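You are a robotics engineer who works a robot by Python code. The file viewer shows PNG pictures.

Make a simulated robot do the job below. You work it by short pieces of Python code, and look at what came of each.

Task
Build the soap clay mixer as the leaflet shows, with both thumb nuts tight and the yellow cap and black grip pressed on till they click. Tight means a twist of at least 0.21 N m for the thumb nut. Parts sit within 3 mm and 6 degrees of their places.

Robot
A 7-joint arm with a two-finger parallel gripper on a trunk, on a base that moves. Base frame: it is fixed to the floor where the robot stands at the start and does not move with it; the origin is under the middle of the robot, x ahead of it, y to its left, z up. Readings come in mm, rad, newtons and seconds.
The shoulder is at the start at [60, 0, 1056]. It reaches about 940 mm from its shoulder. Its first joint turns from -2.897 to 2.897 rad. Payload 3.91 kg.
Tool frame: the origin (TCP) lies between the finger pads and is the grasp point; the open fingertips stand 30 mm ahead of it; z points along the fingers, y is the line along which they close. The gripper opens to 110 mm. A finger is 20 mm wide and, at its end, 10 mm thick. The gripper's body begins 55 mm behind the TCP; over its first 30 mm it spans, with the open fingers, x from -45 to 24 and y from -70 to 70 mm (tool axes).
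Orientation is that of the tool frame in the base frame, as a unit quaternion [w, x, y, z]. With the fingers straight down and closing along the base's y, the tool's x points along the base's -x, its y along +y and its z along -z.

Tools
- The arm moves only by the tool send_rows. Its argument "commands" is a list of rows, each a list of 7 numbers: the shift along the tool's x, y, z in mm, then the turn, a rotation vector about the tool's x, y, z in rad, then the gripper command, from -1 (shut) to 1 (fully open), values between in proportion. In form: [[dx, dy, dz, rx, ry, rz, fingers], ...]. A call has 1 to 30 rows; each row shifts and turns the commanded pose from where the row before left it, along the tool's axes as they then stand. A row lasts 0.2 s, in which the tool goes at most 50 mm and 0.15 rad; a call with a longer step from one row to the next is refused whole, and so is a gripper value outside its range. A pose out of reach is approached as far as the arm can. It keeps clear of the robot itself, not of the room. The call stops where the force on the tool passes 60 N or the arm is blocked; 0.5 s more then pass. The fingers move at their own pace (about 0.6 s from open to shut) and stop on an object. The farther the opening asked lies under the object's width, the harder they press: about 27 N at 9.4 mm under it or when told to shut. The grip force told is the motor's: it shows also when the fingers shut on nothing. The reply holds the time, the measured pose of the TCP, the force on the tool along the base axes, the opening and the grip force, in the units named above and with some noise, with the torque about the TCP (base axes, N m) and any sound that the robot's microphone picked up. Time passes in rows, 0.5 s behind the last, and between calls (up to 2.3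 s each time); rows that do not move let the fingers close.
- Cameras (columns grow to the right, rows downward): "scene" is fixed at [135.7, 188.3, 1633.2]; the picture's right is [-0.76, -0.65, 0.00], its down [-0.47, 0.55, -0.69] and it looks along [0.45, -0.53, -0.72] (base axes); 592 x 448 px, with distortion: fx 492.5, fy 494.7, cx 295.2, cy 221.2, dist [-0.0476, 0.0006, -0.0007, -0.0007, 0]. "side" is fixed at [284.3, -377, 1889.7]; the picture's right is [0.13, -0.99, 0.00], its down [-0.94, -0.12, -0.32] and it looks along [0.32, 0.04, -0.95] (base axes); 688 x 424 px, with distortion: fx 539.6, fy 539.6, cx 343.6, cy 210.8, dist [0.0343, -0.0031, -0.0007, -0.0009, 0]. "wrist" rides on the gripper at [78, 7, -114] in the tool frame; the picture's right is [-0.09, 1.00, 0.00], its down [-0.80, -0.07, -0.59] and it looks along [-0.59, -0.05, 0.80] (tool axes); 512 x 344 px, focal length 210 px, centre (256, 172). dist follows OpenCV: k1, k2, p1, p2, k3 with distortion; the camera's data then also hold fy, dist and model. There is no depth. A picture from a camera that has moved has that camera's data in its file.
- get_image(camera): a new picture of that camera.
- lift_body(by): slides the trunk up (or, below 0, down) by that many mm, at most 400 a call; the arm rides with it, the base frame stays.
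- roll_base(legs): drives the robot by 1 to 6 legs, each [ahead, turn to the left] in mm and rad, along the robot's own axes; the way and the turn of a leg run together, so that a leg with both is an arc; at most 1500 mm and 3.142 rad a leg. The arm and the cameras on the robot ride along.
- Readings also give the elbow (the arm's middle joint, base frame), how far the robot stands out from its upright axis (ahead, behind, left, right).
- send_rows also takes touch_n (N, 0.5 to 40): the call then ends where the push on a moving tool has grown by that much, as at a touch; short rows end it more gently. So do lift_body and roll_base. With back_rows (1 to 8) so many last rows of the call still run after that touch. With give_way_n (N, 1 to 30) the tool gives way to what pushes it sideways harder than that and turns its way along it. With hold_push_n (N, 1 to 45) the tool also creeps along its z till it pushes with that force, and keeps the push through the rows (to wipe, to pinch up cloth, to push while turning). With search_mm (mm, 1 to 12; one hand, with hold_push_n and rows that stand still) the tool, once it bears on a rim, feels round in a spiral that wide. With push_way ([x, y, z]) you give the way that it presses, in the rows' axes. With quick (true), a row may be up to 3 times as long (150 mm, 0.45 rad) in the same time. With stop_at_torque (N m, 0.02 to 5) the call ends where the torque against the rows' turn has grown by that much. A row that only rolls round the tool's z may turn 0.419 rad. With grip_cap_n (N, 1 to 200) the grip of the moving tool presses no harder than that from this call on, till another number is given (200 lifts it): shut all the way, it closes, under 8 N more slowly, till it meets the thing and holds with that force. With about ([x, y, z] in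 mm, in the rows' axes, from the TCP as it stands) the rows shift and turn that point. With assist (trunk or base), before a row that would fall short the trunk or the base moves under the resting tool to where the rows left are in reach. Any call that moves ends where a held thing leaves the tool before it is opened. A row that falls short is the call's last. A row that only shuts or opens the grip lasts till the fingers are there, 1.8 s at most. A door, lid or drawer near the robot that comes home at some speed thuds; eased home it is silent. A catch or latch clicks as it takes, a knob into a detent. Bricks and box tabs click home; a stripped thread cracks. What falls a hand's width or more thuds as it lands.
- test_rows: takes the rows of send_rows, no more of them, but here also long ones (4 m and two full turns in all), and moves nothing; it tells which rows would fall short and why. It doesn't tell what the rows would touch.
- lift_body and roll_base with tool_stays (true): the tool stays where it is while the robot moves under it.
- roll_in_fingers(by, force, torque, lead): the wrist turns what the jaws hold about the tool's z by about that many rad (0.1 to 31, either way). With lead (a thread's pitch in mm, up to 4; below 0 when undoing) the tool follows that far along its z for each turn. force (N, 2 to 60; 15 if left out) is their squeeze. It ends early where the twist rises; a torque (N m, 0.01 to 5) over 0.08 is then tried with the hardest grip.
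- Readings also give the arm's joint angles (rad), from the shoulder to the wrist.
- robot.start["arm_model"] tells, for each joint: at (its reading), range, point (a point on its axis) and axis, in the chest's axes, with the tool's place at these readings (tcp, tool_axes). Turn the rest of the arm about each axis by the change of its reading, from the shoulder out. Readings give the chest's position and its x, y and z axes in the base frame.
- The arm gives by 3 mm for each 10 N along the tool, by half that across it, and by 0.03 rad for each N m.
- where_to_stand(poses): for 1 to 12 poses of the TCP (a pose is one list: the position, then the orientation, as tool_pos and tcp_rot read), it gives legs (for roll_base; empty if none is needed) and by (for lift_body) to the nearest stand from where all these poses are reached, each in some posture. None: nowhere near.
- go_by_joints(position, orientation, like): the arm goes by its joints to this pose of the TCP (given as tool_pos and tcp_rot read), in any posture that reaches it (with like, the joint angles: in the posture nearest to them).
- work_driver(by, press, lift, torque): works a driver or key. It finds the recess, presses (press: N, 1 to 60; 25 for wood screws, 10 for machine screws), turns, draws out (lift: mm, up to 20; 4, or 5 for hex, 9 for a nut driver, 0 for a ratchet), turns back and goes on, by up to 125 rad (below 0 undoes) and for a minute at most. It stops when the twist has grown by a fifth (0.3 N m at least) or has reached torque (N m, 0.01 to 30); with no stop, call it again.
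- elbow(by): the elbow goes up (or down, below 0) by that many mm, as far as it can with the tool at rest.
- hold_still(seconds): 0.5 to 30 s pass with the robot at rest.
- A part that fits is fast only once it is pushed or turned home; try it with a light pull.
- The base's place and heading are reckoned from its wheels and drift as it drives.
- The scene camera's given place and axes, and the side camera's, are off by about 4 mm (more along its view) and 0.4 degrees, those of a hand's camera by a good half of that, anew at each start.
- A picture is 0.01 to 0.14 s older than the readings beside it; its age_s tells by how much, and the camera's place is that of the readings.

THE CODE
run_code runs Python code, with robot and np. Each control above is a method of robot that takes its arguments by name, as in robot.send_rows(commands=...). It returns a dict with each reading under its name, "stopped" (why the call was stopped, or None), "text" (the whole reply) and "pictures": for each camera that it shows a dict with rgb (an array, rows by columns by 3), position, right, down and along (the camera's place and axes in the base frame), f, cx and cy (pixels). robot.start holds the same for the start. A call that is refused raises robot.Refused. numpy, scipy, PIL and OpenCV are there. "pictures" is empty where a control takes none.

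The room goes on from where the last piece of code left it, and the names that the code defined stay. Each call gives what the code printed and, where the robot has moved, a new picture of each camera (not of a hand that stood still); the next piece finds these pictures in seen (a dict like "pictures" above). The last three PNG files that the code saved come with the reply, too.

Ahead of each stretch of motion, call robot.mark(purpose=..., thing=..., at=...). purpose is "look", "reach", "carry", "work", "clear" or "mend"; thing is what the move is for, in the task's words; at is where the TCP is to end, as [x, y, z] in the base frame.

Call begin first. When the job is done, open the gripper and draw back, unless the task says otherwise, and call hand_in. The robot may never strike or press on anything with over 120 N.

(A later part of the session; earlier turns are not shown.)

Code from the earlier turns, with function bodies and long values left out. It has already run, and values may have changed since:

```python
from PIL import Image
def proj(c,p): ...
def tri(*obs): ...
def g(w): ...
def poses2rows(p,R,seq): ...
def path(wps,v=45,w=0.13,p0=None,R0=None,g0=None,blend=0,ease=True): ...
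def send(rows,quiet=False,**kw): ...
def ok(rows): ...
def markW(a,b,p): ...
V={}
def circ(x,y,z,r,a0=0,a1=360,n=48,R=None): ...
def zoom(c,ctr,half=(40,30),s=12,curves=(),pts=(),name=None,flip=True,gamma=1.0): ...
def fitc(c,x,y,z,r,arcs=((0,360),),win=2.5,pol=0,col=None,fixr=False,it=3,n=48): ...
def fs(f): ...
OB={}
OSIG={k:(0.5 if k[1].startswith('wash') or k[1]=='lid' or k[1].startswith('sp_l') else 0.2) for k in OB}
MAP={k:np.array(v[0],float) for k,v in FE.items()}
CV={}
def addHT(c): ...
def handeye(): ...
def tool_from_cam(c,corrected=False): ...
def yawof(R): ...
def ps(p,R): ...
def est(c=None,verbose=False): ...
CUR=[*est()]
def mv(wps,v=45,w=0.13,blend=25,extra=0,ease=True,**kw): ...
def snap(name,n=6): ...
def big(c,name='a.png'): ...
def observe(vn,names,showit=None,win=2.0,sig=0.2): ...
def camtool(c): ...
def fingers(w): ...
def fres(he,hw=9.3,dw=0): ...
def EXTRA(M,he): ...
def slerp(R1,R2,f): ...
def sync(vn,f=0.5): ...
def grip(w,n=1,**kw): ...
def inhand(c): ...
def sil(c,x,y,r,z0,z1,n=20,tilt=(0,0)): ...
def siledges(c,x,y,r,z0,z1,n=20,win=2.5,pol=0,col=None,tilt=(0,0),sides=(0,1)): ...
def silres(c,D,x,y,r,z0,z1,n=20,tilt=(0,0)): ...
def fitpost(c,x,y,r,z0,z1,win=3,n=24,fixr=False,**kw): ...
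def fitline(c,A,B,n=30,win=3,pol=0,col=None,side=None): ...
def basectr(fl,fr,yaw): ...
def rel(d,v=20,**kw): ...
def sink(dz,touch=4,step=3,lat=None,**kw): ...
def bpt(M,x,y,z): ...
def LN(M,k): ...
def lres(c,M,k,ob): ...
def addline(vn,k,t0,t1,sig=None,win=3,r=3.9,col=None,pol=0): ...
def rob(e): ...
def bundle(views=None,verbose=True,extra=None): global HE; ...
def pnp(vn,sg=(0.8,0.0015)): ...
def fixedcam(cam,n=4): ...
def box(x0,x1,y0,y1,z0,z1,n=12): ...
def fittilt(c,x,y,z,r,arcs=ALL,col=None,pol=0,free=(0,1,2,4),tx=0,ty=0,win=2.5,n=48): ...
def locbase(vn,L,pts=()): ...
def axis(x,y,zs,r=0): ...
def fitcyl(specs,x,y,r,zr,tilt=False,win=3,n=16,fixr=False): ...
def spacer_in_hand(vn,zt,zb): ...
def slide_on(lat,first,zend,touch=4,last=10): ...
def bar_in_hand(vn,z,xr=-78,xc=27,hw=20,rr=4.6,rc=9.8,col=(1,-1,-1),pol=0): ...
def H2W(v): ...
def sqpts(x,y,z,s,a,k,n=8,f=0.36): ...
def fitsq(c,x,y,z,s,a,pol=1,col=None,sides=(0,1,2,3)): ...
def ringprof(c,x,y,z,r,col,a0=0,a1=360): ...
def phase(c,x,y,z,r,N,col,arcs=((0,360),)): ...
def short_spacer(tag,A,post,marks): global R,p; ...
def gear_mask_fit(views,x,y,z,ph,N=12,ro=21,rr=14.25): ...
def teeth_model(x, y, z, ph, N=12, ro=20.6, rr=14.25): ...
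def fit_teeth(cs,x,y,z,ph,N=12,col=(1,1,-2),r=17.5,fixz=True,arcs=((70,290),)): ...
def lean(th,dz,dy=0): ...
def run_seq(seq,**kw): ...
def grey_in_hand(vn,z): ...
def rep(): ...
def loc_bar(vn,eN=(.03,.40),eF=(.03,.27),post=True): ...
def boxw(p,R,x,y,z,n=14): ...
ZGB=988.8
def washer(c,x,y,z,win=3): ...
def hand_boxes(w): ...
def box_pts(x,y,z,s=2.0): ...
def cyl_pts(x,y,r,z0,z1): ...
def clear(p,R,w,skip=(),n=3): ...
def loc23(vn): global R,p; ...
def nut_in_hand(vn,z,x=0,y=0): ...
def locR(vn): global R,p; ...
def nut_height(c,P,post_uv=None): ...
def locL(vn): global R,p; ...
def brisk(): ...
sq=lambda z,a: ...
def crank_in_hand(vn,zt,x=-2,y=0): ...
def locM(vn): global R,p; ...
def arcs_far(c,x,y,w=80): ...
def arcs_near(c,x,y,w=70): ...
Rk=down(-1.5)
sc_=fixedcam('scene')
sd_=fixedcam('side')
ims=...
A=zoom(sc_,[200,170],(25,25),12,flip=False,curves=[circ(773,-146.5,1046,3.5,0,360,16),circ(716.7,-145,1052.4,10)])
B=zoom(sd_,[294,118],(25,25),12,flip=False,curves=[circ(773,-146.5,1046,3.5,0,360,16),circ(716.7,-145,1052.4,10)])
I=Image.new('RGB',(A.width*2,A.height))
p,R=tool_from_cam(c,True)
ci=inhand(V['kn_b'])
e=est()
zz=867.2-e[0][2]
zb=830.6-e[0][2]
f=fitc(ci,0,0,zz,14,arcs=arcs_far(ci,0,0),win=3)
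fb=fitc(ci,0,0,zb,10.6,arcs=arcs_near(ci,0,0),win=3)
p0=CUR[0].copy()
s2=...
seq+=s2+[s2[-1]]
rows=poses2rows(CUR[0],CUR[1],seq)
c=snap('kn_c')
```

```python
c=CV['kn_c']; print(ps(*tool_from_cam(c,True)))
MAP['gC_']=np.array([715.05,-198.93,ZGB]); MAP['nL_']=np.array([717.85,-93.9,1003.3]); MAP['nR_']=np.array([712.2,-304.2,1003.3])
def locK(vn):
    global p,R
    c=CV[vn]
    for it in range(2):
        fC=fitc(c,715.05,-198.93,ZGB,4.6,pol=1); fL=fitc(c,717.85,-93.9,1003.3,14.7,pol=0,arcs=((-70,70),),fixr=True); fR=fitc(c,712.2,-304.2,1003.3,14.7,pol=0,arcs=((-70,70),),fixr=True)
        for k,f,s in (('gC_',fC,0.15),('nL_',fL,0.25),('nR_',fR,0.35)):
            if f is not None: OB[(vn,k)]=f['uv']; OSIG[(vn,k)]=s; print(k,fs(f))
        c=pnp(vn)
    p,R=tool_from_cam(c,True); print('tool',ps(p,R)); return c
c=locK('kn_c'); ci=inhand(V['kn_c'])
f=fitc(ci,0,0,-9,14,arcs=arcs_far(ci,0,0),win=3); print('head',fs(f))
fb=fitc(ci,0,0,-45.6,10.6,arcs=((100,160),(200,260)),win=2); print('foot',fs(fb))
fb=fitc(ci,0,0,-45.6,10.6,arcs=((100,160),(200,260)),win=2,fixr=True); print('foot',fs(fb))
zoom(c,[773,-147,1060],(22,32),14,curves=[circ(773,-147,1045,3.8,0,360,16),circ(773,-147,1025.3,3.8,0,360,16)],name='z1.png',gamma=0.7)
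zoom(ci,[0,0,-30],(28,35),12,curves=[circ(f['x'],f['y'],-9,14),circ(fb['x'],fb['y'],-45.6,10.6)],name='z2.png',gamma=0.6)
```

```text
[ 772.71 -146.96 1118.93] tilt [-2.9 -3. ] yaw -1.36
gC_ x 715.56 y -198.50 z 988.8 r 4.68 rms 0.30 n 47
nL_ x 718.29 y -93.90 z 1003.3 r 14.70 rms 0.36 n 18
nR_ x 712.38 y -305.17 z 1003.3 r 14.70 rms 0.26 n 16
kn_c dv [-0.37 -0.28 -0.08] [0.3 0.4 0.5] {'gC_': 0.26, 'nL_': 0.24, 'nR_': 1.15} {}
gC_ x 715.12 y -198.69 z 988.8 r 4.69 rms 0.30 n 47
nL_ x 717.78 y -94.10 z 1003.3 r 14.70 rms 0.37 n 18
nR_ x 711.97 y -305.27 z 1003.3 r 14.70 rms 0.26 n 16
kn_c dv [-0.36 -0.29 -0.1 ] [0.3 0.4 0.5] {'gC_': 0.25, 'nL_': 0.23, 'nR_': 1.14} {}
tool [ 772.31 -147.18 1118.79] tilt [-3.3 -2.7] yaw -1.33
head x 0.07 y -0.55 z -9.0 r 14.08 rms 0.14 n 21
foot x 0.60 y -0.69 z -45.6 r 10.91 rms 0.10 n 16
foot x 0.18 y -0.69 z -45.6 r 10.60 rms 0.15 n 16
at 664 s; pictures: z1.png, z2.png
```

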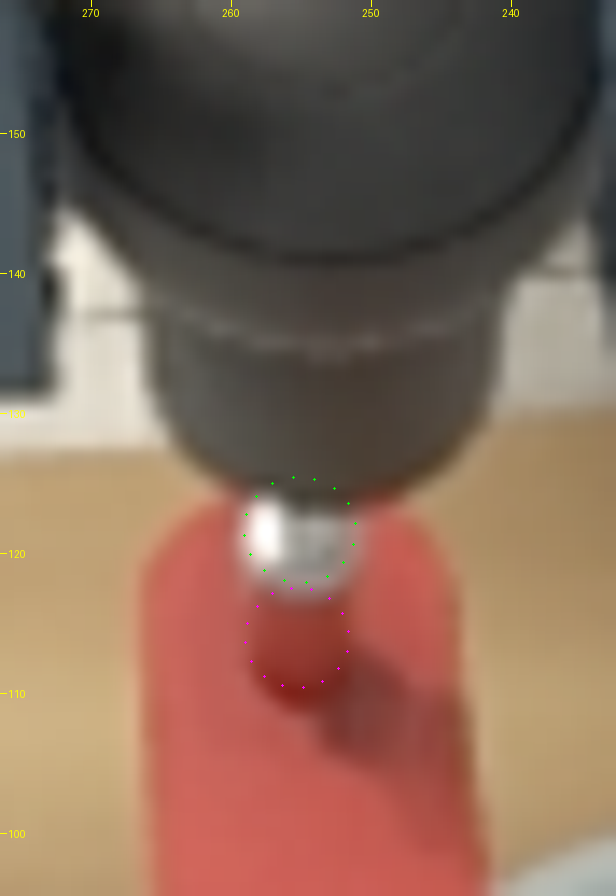

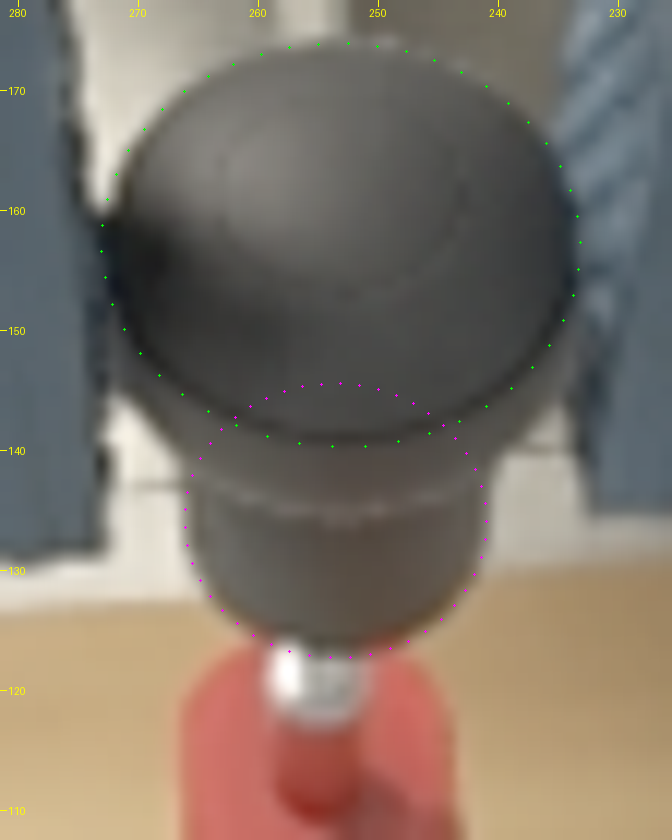

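```python
c=CV['kn_c']
P,res=tri((CV['cp_d'],258,164.9),(CV['cp_e'],258.6,183.2),(CV['cp_g'],258.5,191.3),(c,254.9,116.6)); print(P,res)
for z in (1040,1042,1044):
    print(z,fs(fitc(c,772.6,-147,z,4.1,arcs=((80,280),),win=1.5,col=(-1,1,1))))
    for v in ('cp_d','cp_e'): print('    ',v,fs(fitc(CV[v],772.6,-147,z,4.1,arcs=((120,240),),win=1.5,col=(-1,1,1),fixr=True)))
print(fs(fitc(c,772,-147,1024.5,4,arcs=((80,230),),win=1.5)))
zoom(c,[773,-147,1036],(12,12),32,name='z1.png')
e=est()[0]
s=fixedcam('scene'); zoom(s,[773,-147,1060],(20,25),16,flip=False,curves=[circ(*H2W([0.2,-0.7,-45.6]),10.6),circ(772.6,-147,1043,4,0,360,16)],name='z2.png',gamma=0.6)
```

```text
[ 768.486 -146.983 1043.736] [0.3, 0.5, 0.2, 0.3]
1040 None
     cp_d None
     cp_e None
1042 None
     cp_d None
     cp_e None
1044 None
     cp_d None
     cp_e None
x 771.83 y -147.54 z 1024.5 r 4.19 rms 0.15 n 18
at 664 s; pictures: z1.png, z2.png
```

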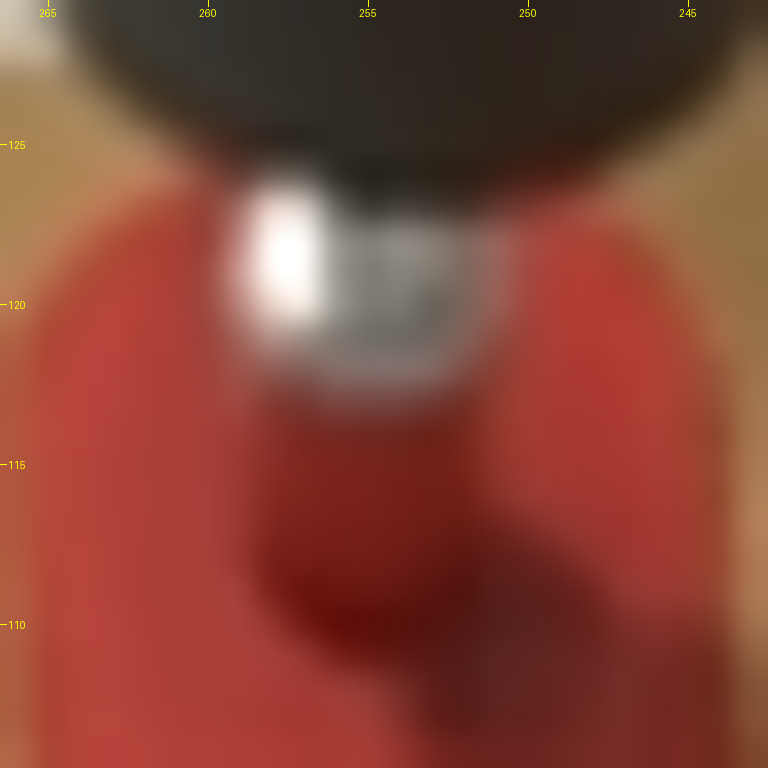

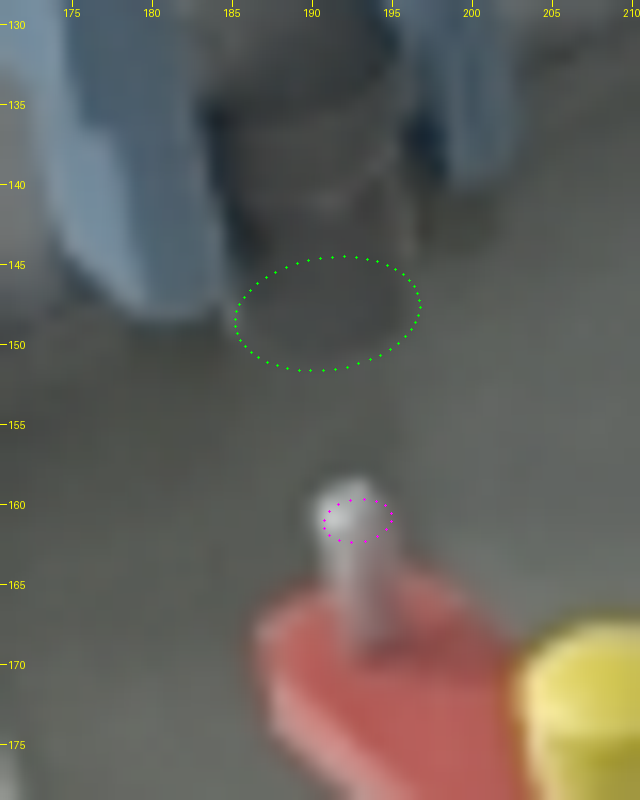

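```python
KF=np.array([0.2,-0.7,-45.6]); PIN=np.array([772.7,-147.15,1046.5])
d=PIN+[0,0,3]-H2W(KF); print(d)
CUR[0]=p.copy()
r=rel(d,v=10,extra=1)
c=snap('kn_d'); c=locK('kn_d'); ci=inhand(V['kn_d'])
print('foot W',H2W(KF))
print('pin foot',fs(fitc(c,771.9,-147.4,1024.5,4.2,arcs=((110,230),),win=1.5,fixr=True)))
zoom(c,[773,-147,1045],(25,30),13,curves=[circ(771.85,-147.5,1024.5,4.2,0,360,16),circ(*H2W(KF),10.6)],name='z1.png',gamma=0.7)
s=fixedcam('scene'); zoom(s,[773,-147,1050],(20,22),16,flip=False,curves=[circ(*H2W(KF),10.6),circ(772.6,-147,1043,4,0,360,16)],name='z2.png',gamma=0.6)
```

```text
[  0.354   0.854 -23.689]
t 664.7 W [773.3, -146.4, 1093.8] z [-0.004, -0.002] yaw -1.45 F [1.2, -0.2, 0.0] M [-0.02, -0.04, 0.01] w 28.2 27.0 | stop: None | q [-0.227, 0.717, -0.021, 0.684, 0.014, 1.744, 0.22] elb [441.0, -215.0, 1201.0]
   >> joints allow a turn about the tool's z of: [2.967, -3.316]
   cmd [ 772.67 -146.32 1095.1 ] tilt [0. 0.] yaw -1.50 | est [ 772.92 -146.48 1094.2 ] tilt [-3.7 -1.1] yaw -1.41
gC_ x 714.25 y -198.39 z 988.8 r 5.04 rms 0.17 n 45
nL_ x 717.48 y -93.58 z 1003.3 r 14.70 rms 0.44 n 18
nR_ x 712.03 y -303.71 z 1003.3 r 14.70 rms 0.29 n 17
kn_d dv [ 0.4  -0.3   0.33] [-0.4 -0.7  0.2] {'gC_': 0.26, 'nL_': 0.27, 'nR_': 0.56} {}
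gC_ x 714.83 y -198.88 z 988.8 r 5.06 rms 0.20 n 45
nL_ x 718.14 y -93.81 z 1003.3 r 14.70 rms 0.44 n 18
nR_ x 712.64 y -304.41 z 1003.3 r 14.70 rms 0.20 n 17
kn_d dv [ 0.38 -0.32  0.24] [-0.4 -0.7  0.3] {'gC_': 0.3, 'nL_': 0.33, 'nR_': 0.55} {}
tool [ 772.88 -146.88 1094.93] tilt [-3.1 -1.2] yaw -1.38
foot W [ 772.926 -147.637 1049.331]
pin foot x 772.29 y -147.23 z 1024.5 r 4.20 rms 0.07 n 13
at 665 s; pictures: scene, wrist, side, z1.png, z2.png
```

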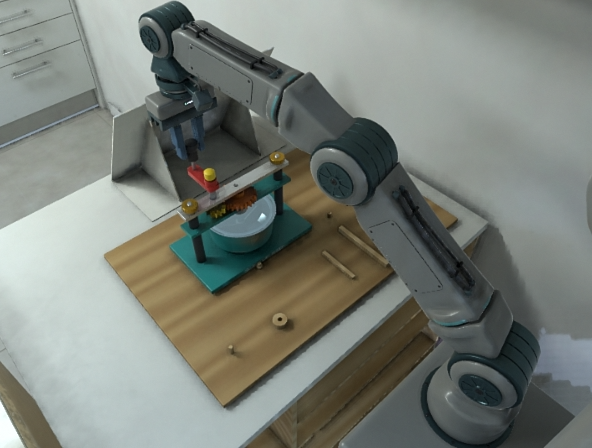

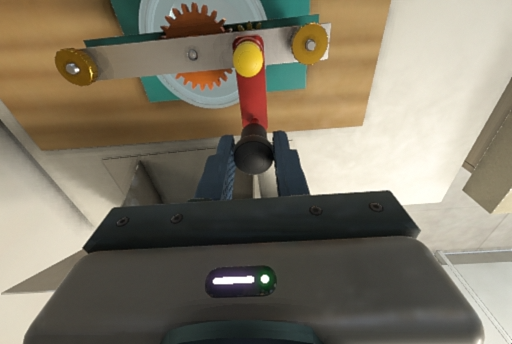

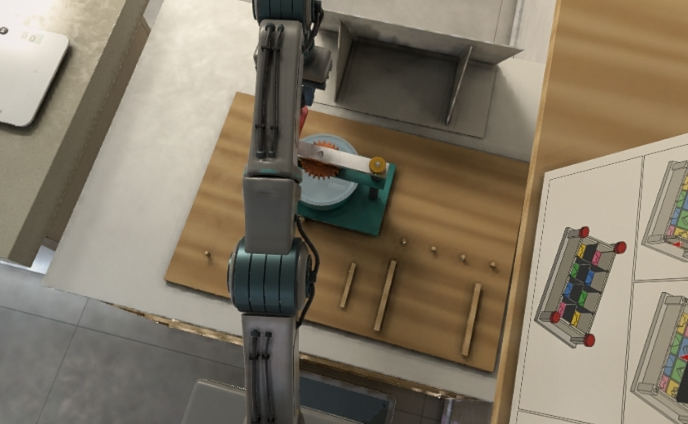

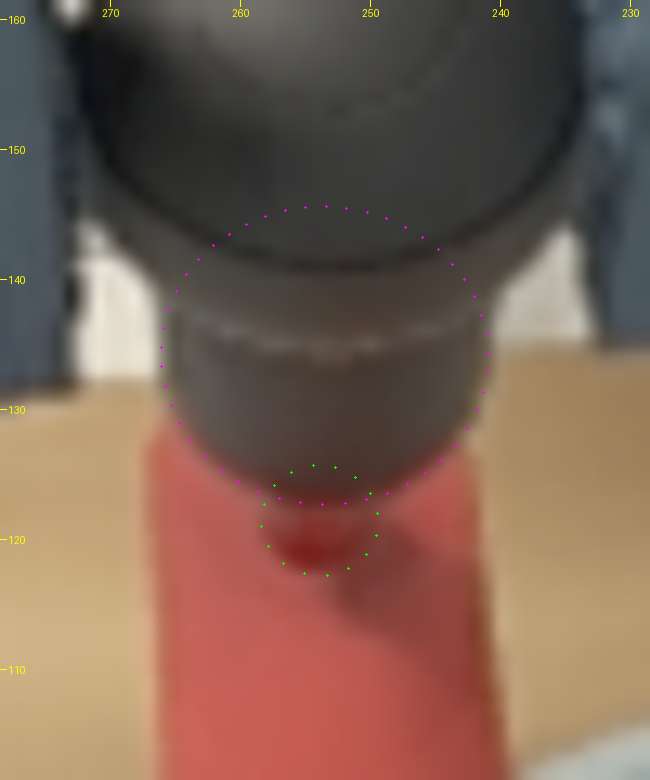

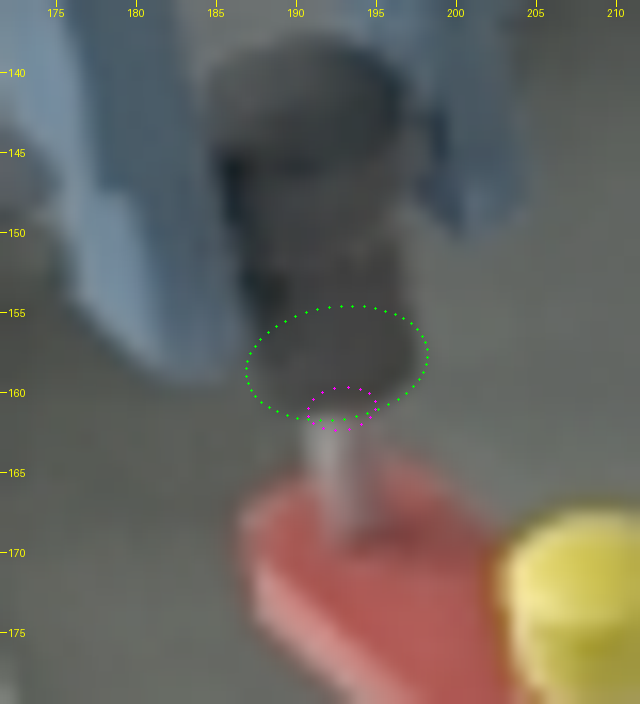

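```python
CUR[0]=p.copy()
r=sink(27,touch=6,step=2.5,lat=[0.0,0.55,-0.5])
c=snap('kn_e'); c=locK('kn_e'); ci=inhand(V['kn_e'])
print('foot W',H2W(KF))
f=fitc(ci,0,0,-9,14,arcs=arcs_far(ci,0,0),win=3); print('head',fs(f))
zoom(c,[773,-147,1040],(28,36),11,curves=[circ(*H2W(KF),10.6)],name='z1.png',gamma=0.7)
s=fixedcam('scene'); zoom(s,[760,-147,1040],(24,24),15,flip=False,curves=[circ(*H2W(KF),10.6)],name='z2.png',gamma=0.6)
```

```text
t 667.6 W [774.7, -144.7, 1068.0] z [-0.004, -0.002] yaw -1.45 F [0.9, -0.6, 3.5] M [0.04, 0.08, -0.02] w 28.2 27.7 | stop: None | q [-0.229, 0.691, -0.021, 0.81, 0.012, 1.646, 0.22] elb [433.0, -212.0, 1211.0]
   >> joints allow a turn about the tool's z of: [2.967, -3.491] / heard: snap
   cmd [ 772.88 -146.33 1067.43] tilt [0. 0.] yaw -1.50 | est [ 774.01 -145.69 1067.94] tilt [-4.2 -1.8] yaw -1.37
gC_ x 715.49 y -199.08 z 988.8 r 4.86 rms 0.18 n 47
nL_ x 718.25 y -94.19 z 1003.3 r 14.70 rms 0.62 n 18
nR_ x 713.13 y -304.84 z 1003.3 r 14.70 rms 0.30 n 15
kn_e dv [-0.41  0.13  0.03] [ 0.5  0.1 -0.8] {'gC_': 0.1, 'nL_': 0.1, 'nR_': 0.54} {}
gC_ x 715.01 y -198.86 z 988.8 r 4.88 rms 0.19 n 47
nL_ x 717.85 y -93.98 z 1003.3 r 14.70 rms 0.62 n 18
nR_ x 711.95 y -305.39 z 1003.3 r 14.70 rms 0.26 n 15
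kn_e dv [-0.33 -0.   -0.33] [1.  0.3 0.4] {'gC_': 0.23, 'nL_': 0.23, 'nR_': 0.96} {}
tool [ 773.38 -146.15 1068.26] tilt [-4.1 -0. ] yaw -1.27
foot W [ 773.379 -146.852 1022.662]
head x 0.35 y -0.66 z -9.0 r 13.94 rms 0.14 n 21
at 668 s; pictures: scene, wrist, side, z1.png, z2.png
```

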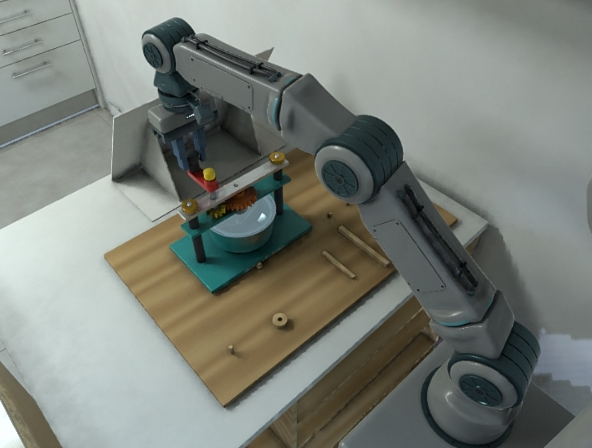

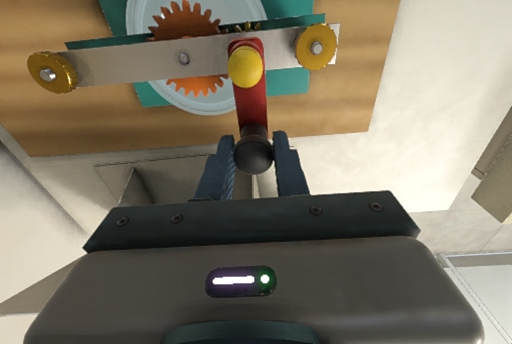

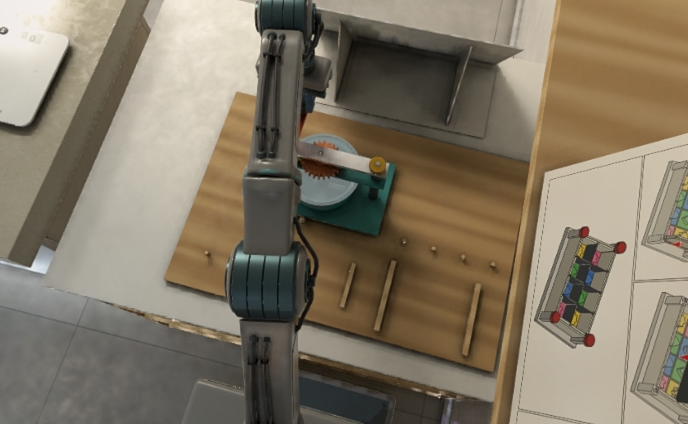

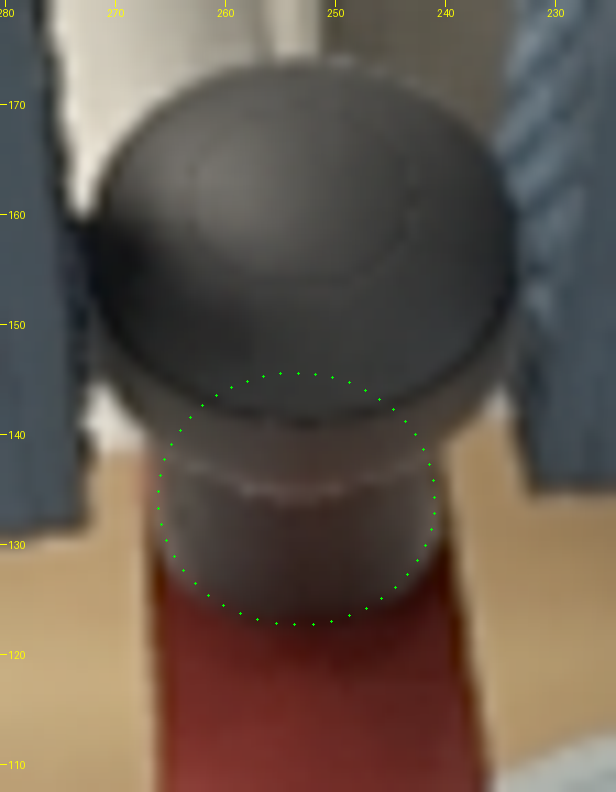

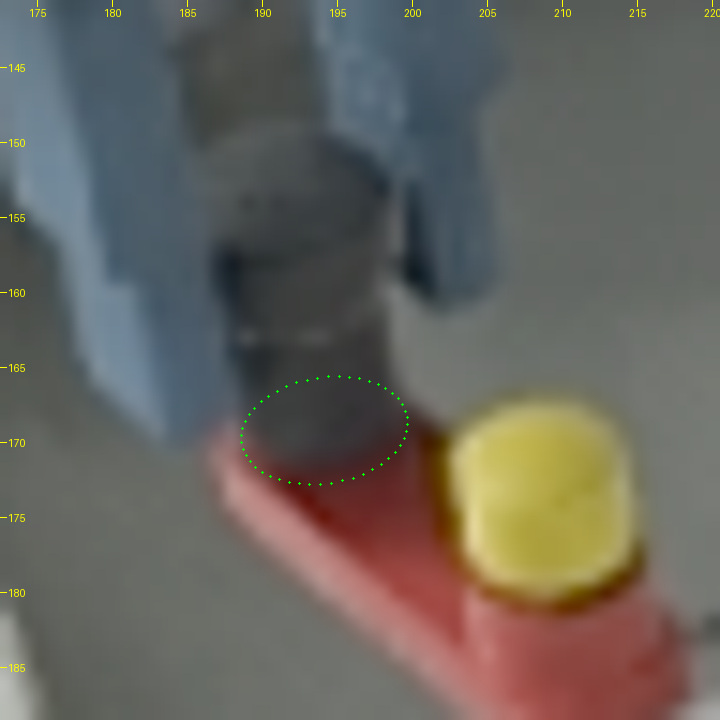

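```python
markW('work','black grip',[773.4,-146.3,1074])
r=send([[0,0,-1.4,0,0,0,-1]]*5+[[0,0,0,0,0,0,-1]]*2,touch_n=6.5); print(ps(*est()))
c=snap('kn_f'); c=locK('kn_f'); ci=inhand(V['kn_f'])
print('foot W',H2W(KF))
s2_=fixedcam('scene')
def side_by_side(ims,name):
    I=Image.new('RGB',(sum(a.width for a in ims),max(a.height for a in ims))); x=0
    for a in ims: I.paste(a,(x,0)); x+=a.width
    I.save(name)
side_by_side([zoom(CV[v],[250,105],(28,72),7,gamma=0.7) for v in ('kn_e','kn_f')],'z1.png')
side_by_side([zoom(k,[201,172],(22,24),11,flip=False,gamma=0.7) for k in (sc_,s,s2_)],'z2.png')
```

```text
t 669.2 W [774.5, -144.5, 1073.6] z [-0.002, -0.002] yaw -1.45 F [0.9, -0.3, -0.9] M [-0.02, -0.1, 0.02] w 28.2 27.0 | stop: None | q [-0.229, 0.696, -0.021, 0.784, 0.012, 1.662, 0.22] elb [436.0, -215.0, 1209.0]
   >> mean force: [0.36, 0.04, -1.17] / joints allow a turn about the tool's z of: [2.967, -3.491]
[ 774.34 -145.09 1073.08] tilt [-1.1 -2.1] yaw -1.38
gC_ x 714.42 y -198.51 z 988.8 r 4.97 rms 0.14 n 47
nL_ x 717.29 y -93.59 z 1003.3 r 14.70 rms 0.41 n 18
nR_ x 712.36 y -303.77 z 1003.3 r 14.70 rms 0.30 n 16
kn_f dv [ 0.43 -0.23  0.28] [-0.4 -0.6 -1. ] {'gC_': 0.17, 'nL_': 0.1, 'nR_': 0.8} {}
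gC_ x 714.93 y -198.94 z 988.8 r 4.98 rms 0.16 n 47
nL_ x 717.92 y -93.84 z 1003.3 r 14.70 rms 0.44 n 18
nR_ x 712.81 y -304.44 z 1003.3 r 14.70 rms 0.23 n 16
kn_f dv [ 0.43 -0.23  0.27] [-0.4 -0.6 -1.1] {'gC_': 0.18, 'nL_': 0.11, 'nR_': 0.86} {}
tool [ 774.32 -145.47 1073.18] tilt [-0.5 -3. ] yaw -1.39
foot W [ 774.487 -146.313 1027.585]
at 669 s; pictures: scene, wrist, side, z1.png, z2.png
```

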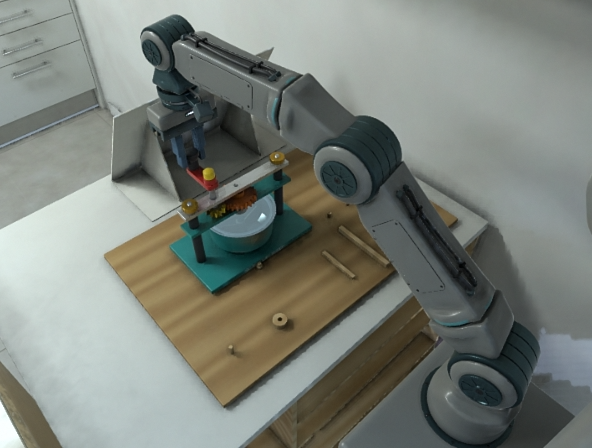

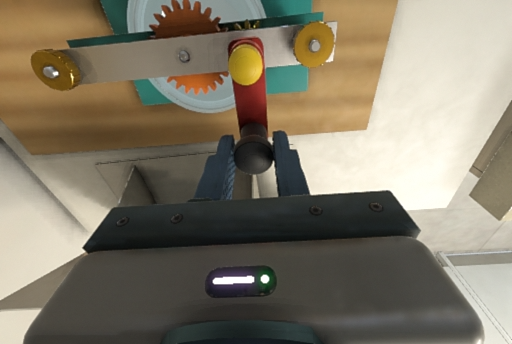

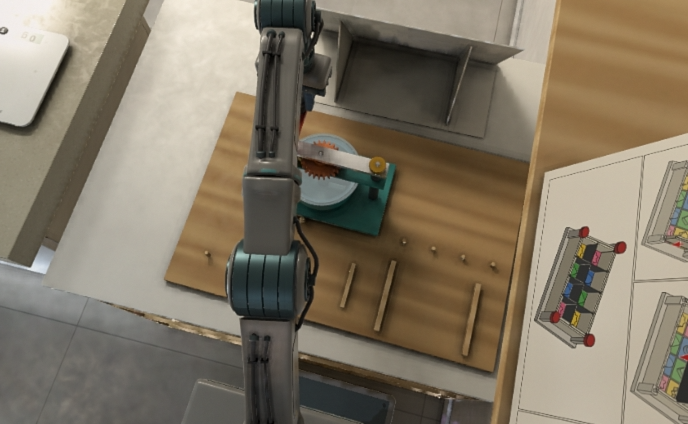

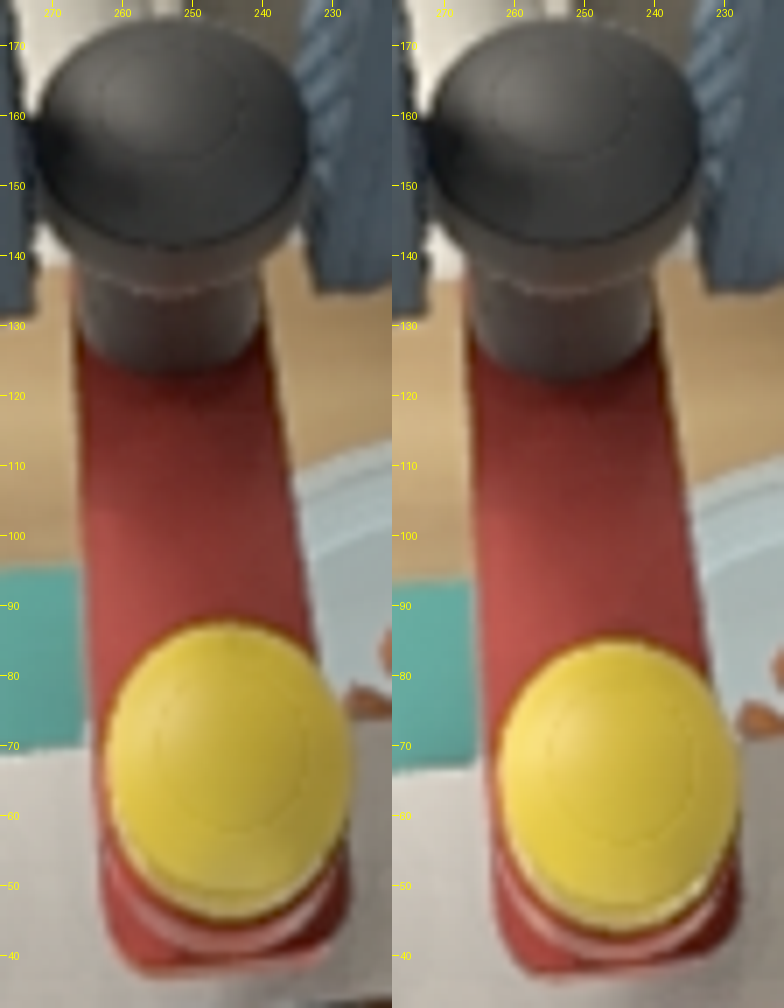

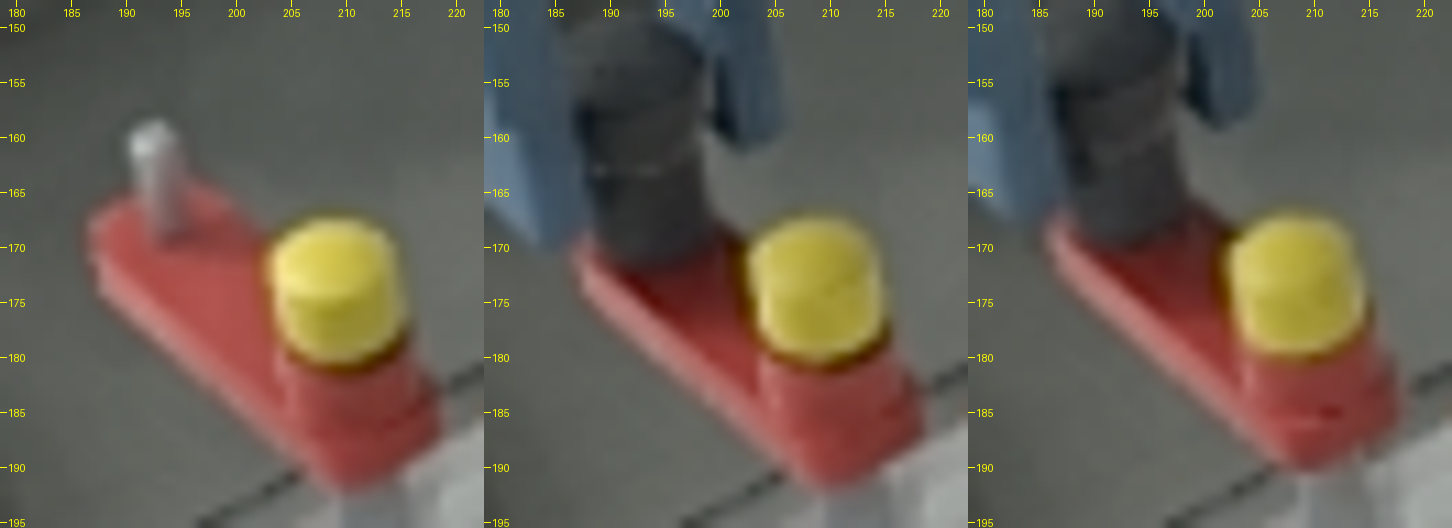

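```python
CUR[0]=p.copy(); CUR[1]=est()[1]
r=sink(4.6,touch=3,step=1.2,lat=[-0.6,-0.4,-0.4])
p0=est()[0]; CUR[0]=p0.copy()
END=[620,-410,1120]
markW('clear','black grip',END)
seq=[(p0.copy(),CUR[1],g(34)),(p0+[0,0,1],CUR[1],g(42)),(p0+[0,0,12],CUR[1],g(48)),(p0+[-1,-1,34],CUR[1],g(56))]
seq2=path([([760,-160,1118],Rk,g(70)),([690,-270,1130],Rk,g(100)),(END,Rk,1.0)],v=45,p0=seq[-1][0],R0=CUR[1],g0=g(56),blend=12); seq2+=[seq2[-1]]
print([np.round(s[0]).tolist() for s in seq2[:4]])
rows=poses2rows(CUR[0],CUR[1],seq+seq2); assert ok(rows)
r=send(rows); CUR[:]=seq2[-1][:2]
c=snap('fin_a'); big(c,'b.png')
scF=fixedcam('scene'); sdF=fixedcam('side')
side_by_side([zoom(scF,[238,215],(75,80),6,flip=False,gamma=0.8),zoom(sdF,[322,165],(85,80),6,flip=False)],'z1.png')
```

```text
t 670.4 W [775.1, -145.6, 1068.7] z [-0.004, -0.002] yaw -1.45 F [-0.3, -0.9, -0.3] M [0.02, -0.0, 0.0] w 28.2 26.6 | stop: None | q [-0.229, 0.689, -0.021, 0.808, 0.012, 1.648, 0.22] elb [432.0, -215.0, 1209.0]
   >> joints allow a turn about the tool's z of: [2.967, -3.491]
   cmd [ 773.72 -145.87 1068.18] tilt [-1.1 -2.1] yaw -1.38 | est [ 774.03 -146.18 1068.97] tilt [-3.7 -2.1] yaw -1.37
[[761.0, -160.0, 1116.0], [737.0, -197.0, 1122.0], [713.0, -234.0, 1126.0], [690.0, -272.0, 1130.0]]
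t 673.7 W [619.5, -410.1, 1119.5] z [0.002, 0.004] yaw -1.56 F [0.7, -0.1, 0.4] M [0.02, 0.01, 0.0] w 110.1 0.1 | stop: None | q [0.175, 0.22, -0.14, 1.405, 0.037, 1.517, -0.302] elb [284.0, -296.0, 1305.0]
   >> joints allow a turn about the tool's z of: [3.491, -2.793]
at 674 s; pictures: scene, wrist, side, b.png, z1.png
```

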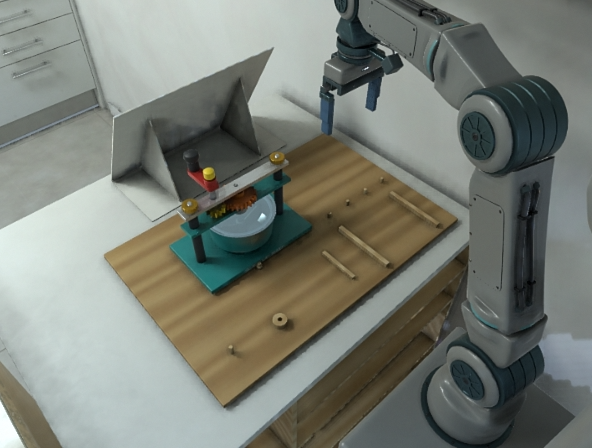

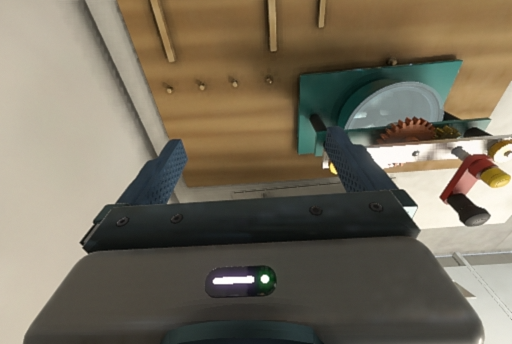

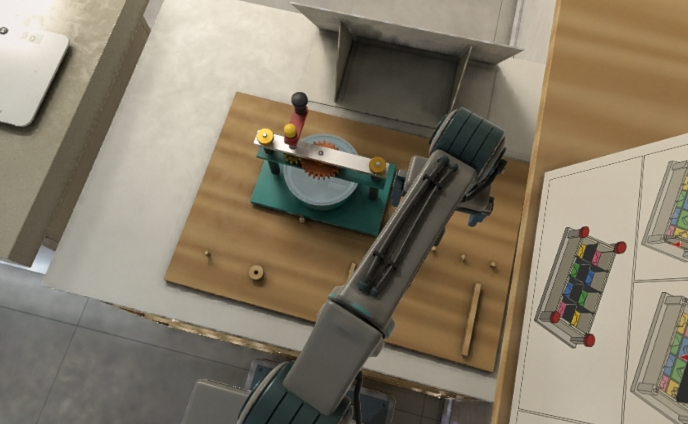

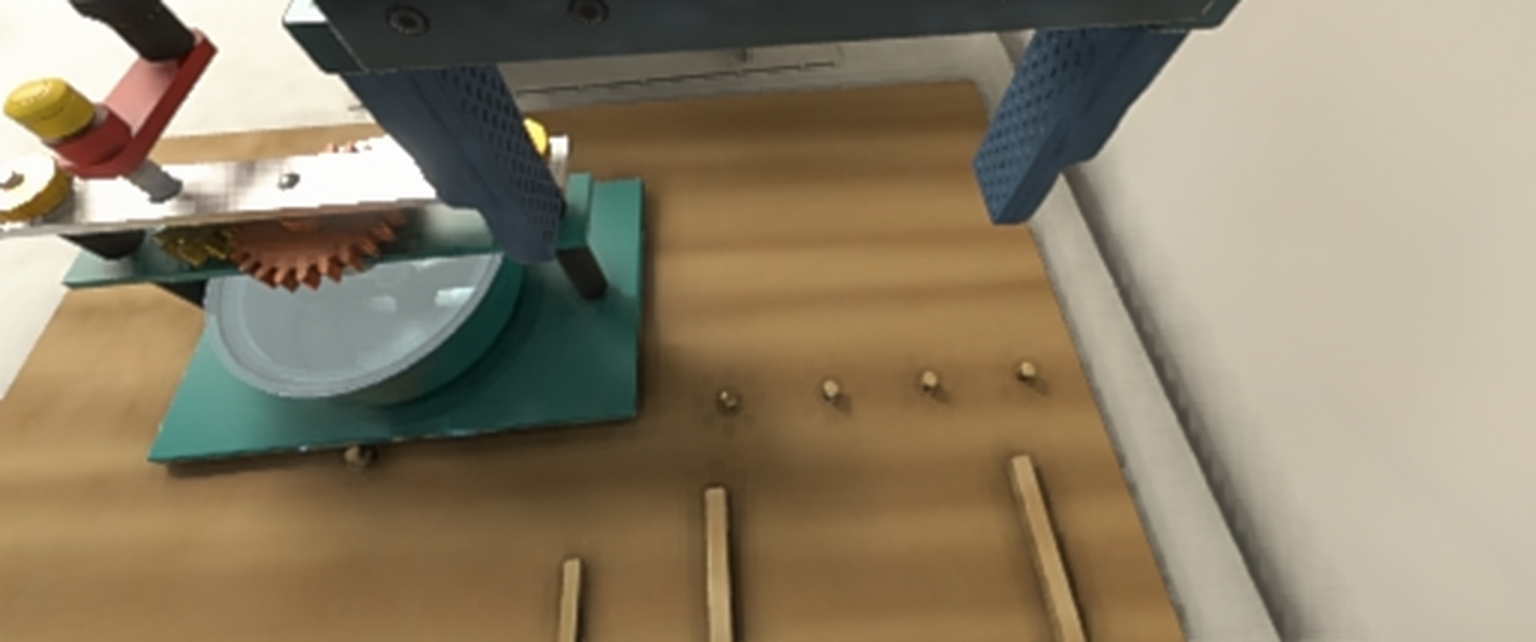

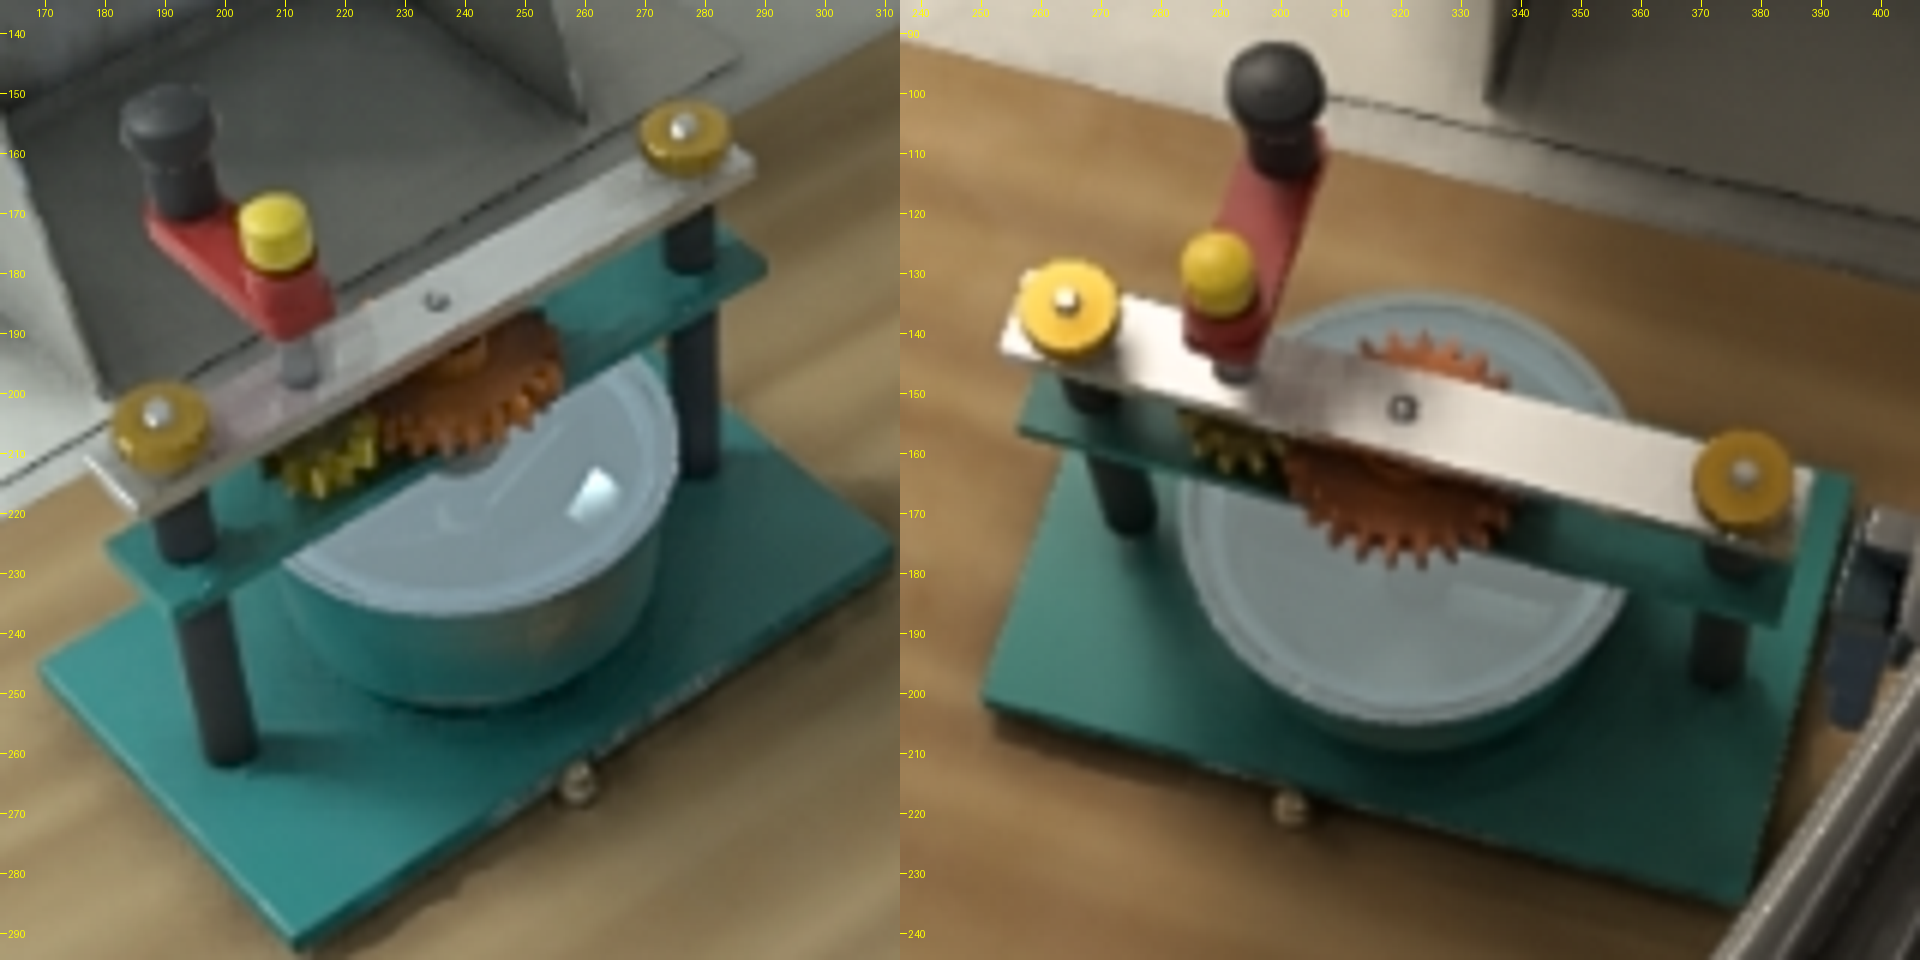

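```python
side_by_side([zoom(k,[203,175],(22,28),14,flip=False,gamma=0.8) for k in (sc_,scF)],'z1.png')
side_by_side([zoom(k,[295,121],(20,32),14,flip=False,gamma=0.8) for k in (sd_,sdF)],'z2.png')
zoom(CV['fin_a'],[470,185],(42,48),10,name='z3.png',gamma=0.8)
import cv2
def shift(a,b,box):
    u0,v0,u1,v1=box; best=None
    A=a['rgb'].astype(np.float32); B=b['rgb'].astype(np.float32)
    T=A[v0:v1,u0:u1]; T=(T-T.mean((0,1)))/T.std()
    for du in np.arange(-2,2.01,0.1):
        for dv in np.arange(-2.5,2.51,0.1):
            Q=cv2.getRectSubPix(B,(u1-u0,v1-v0),((u0+u1-1)/2+du,(v0+v1-1)/2+dv)) if False else np.stack([cv2.getRectSubPix(np.ascontiguousarray(B[...,k]),(u1-u0,v1-v0),((u0+u1-1)/2+du,(v0+v1-1)/2+dv)) for k in range(3)],-1)
            Q=(Q-Q.mean((0,1)))/Q.std(); e=((Q-T)**2).mean()
            if best is None or e<best[0]: best=(round(float(e),3),round(du,1),round(dv,1))
    return best
print('scene cap',shift(sc_,scF,(205,166,217,182)),'hub',shift(sc_,scF,(205,183,220,194)),'arm',shift(sc_,scF,(186,173,198,184)),'nutL',shift(sc_,scF,(180,197,199,215)),'pinion',shift(sc_,scF,(207,206,226,220)))
print('side cap',shift(sd_,sdF,(281,123,296,138)),'hub',shift(sd_,sdF,(282,138,299,146)),'nutL',shift(sd_,sdF,(255,127,275,145)))
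for cam in (scF,sdF): print([np.round(proj(cam,np.array([716.7,-145,1030.])+d)[0]-proj(cam,[716.7,-145,1030.])[0],2).tolist() for d in np.eye(3)])
```

```text
scene cap (0.012, np.float64(-0.5), np.float64(-0.7)) hub (0.032, np.float64(-0.4), np.float64(-0.3)) arm (0.041, np.float64(-0.2), np.float64(0.3)) nutL (0.015, np.float64(0.0), np.float64(0.0)) pinion (0.038, np.float64(0.1), np.float64(-0.1))
side cap (0.028, np.float64(0.0), np.float64(-0.6)) hub (0.014, np.float64(0.4), np.float64(-0.8)) nutL (0.001, np.float64(0.0), np.float64(0.0))
[[-0.32, -0.26], [-0.44, 0.25], [-0.07, -0.41]]
[[0.15, -0.5], [-0.55, -0.13], [-0.05, -0.26]]
at 674 s; pictures: z1.png, z2.png, z3.png
```

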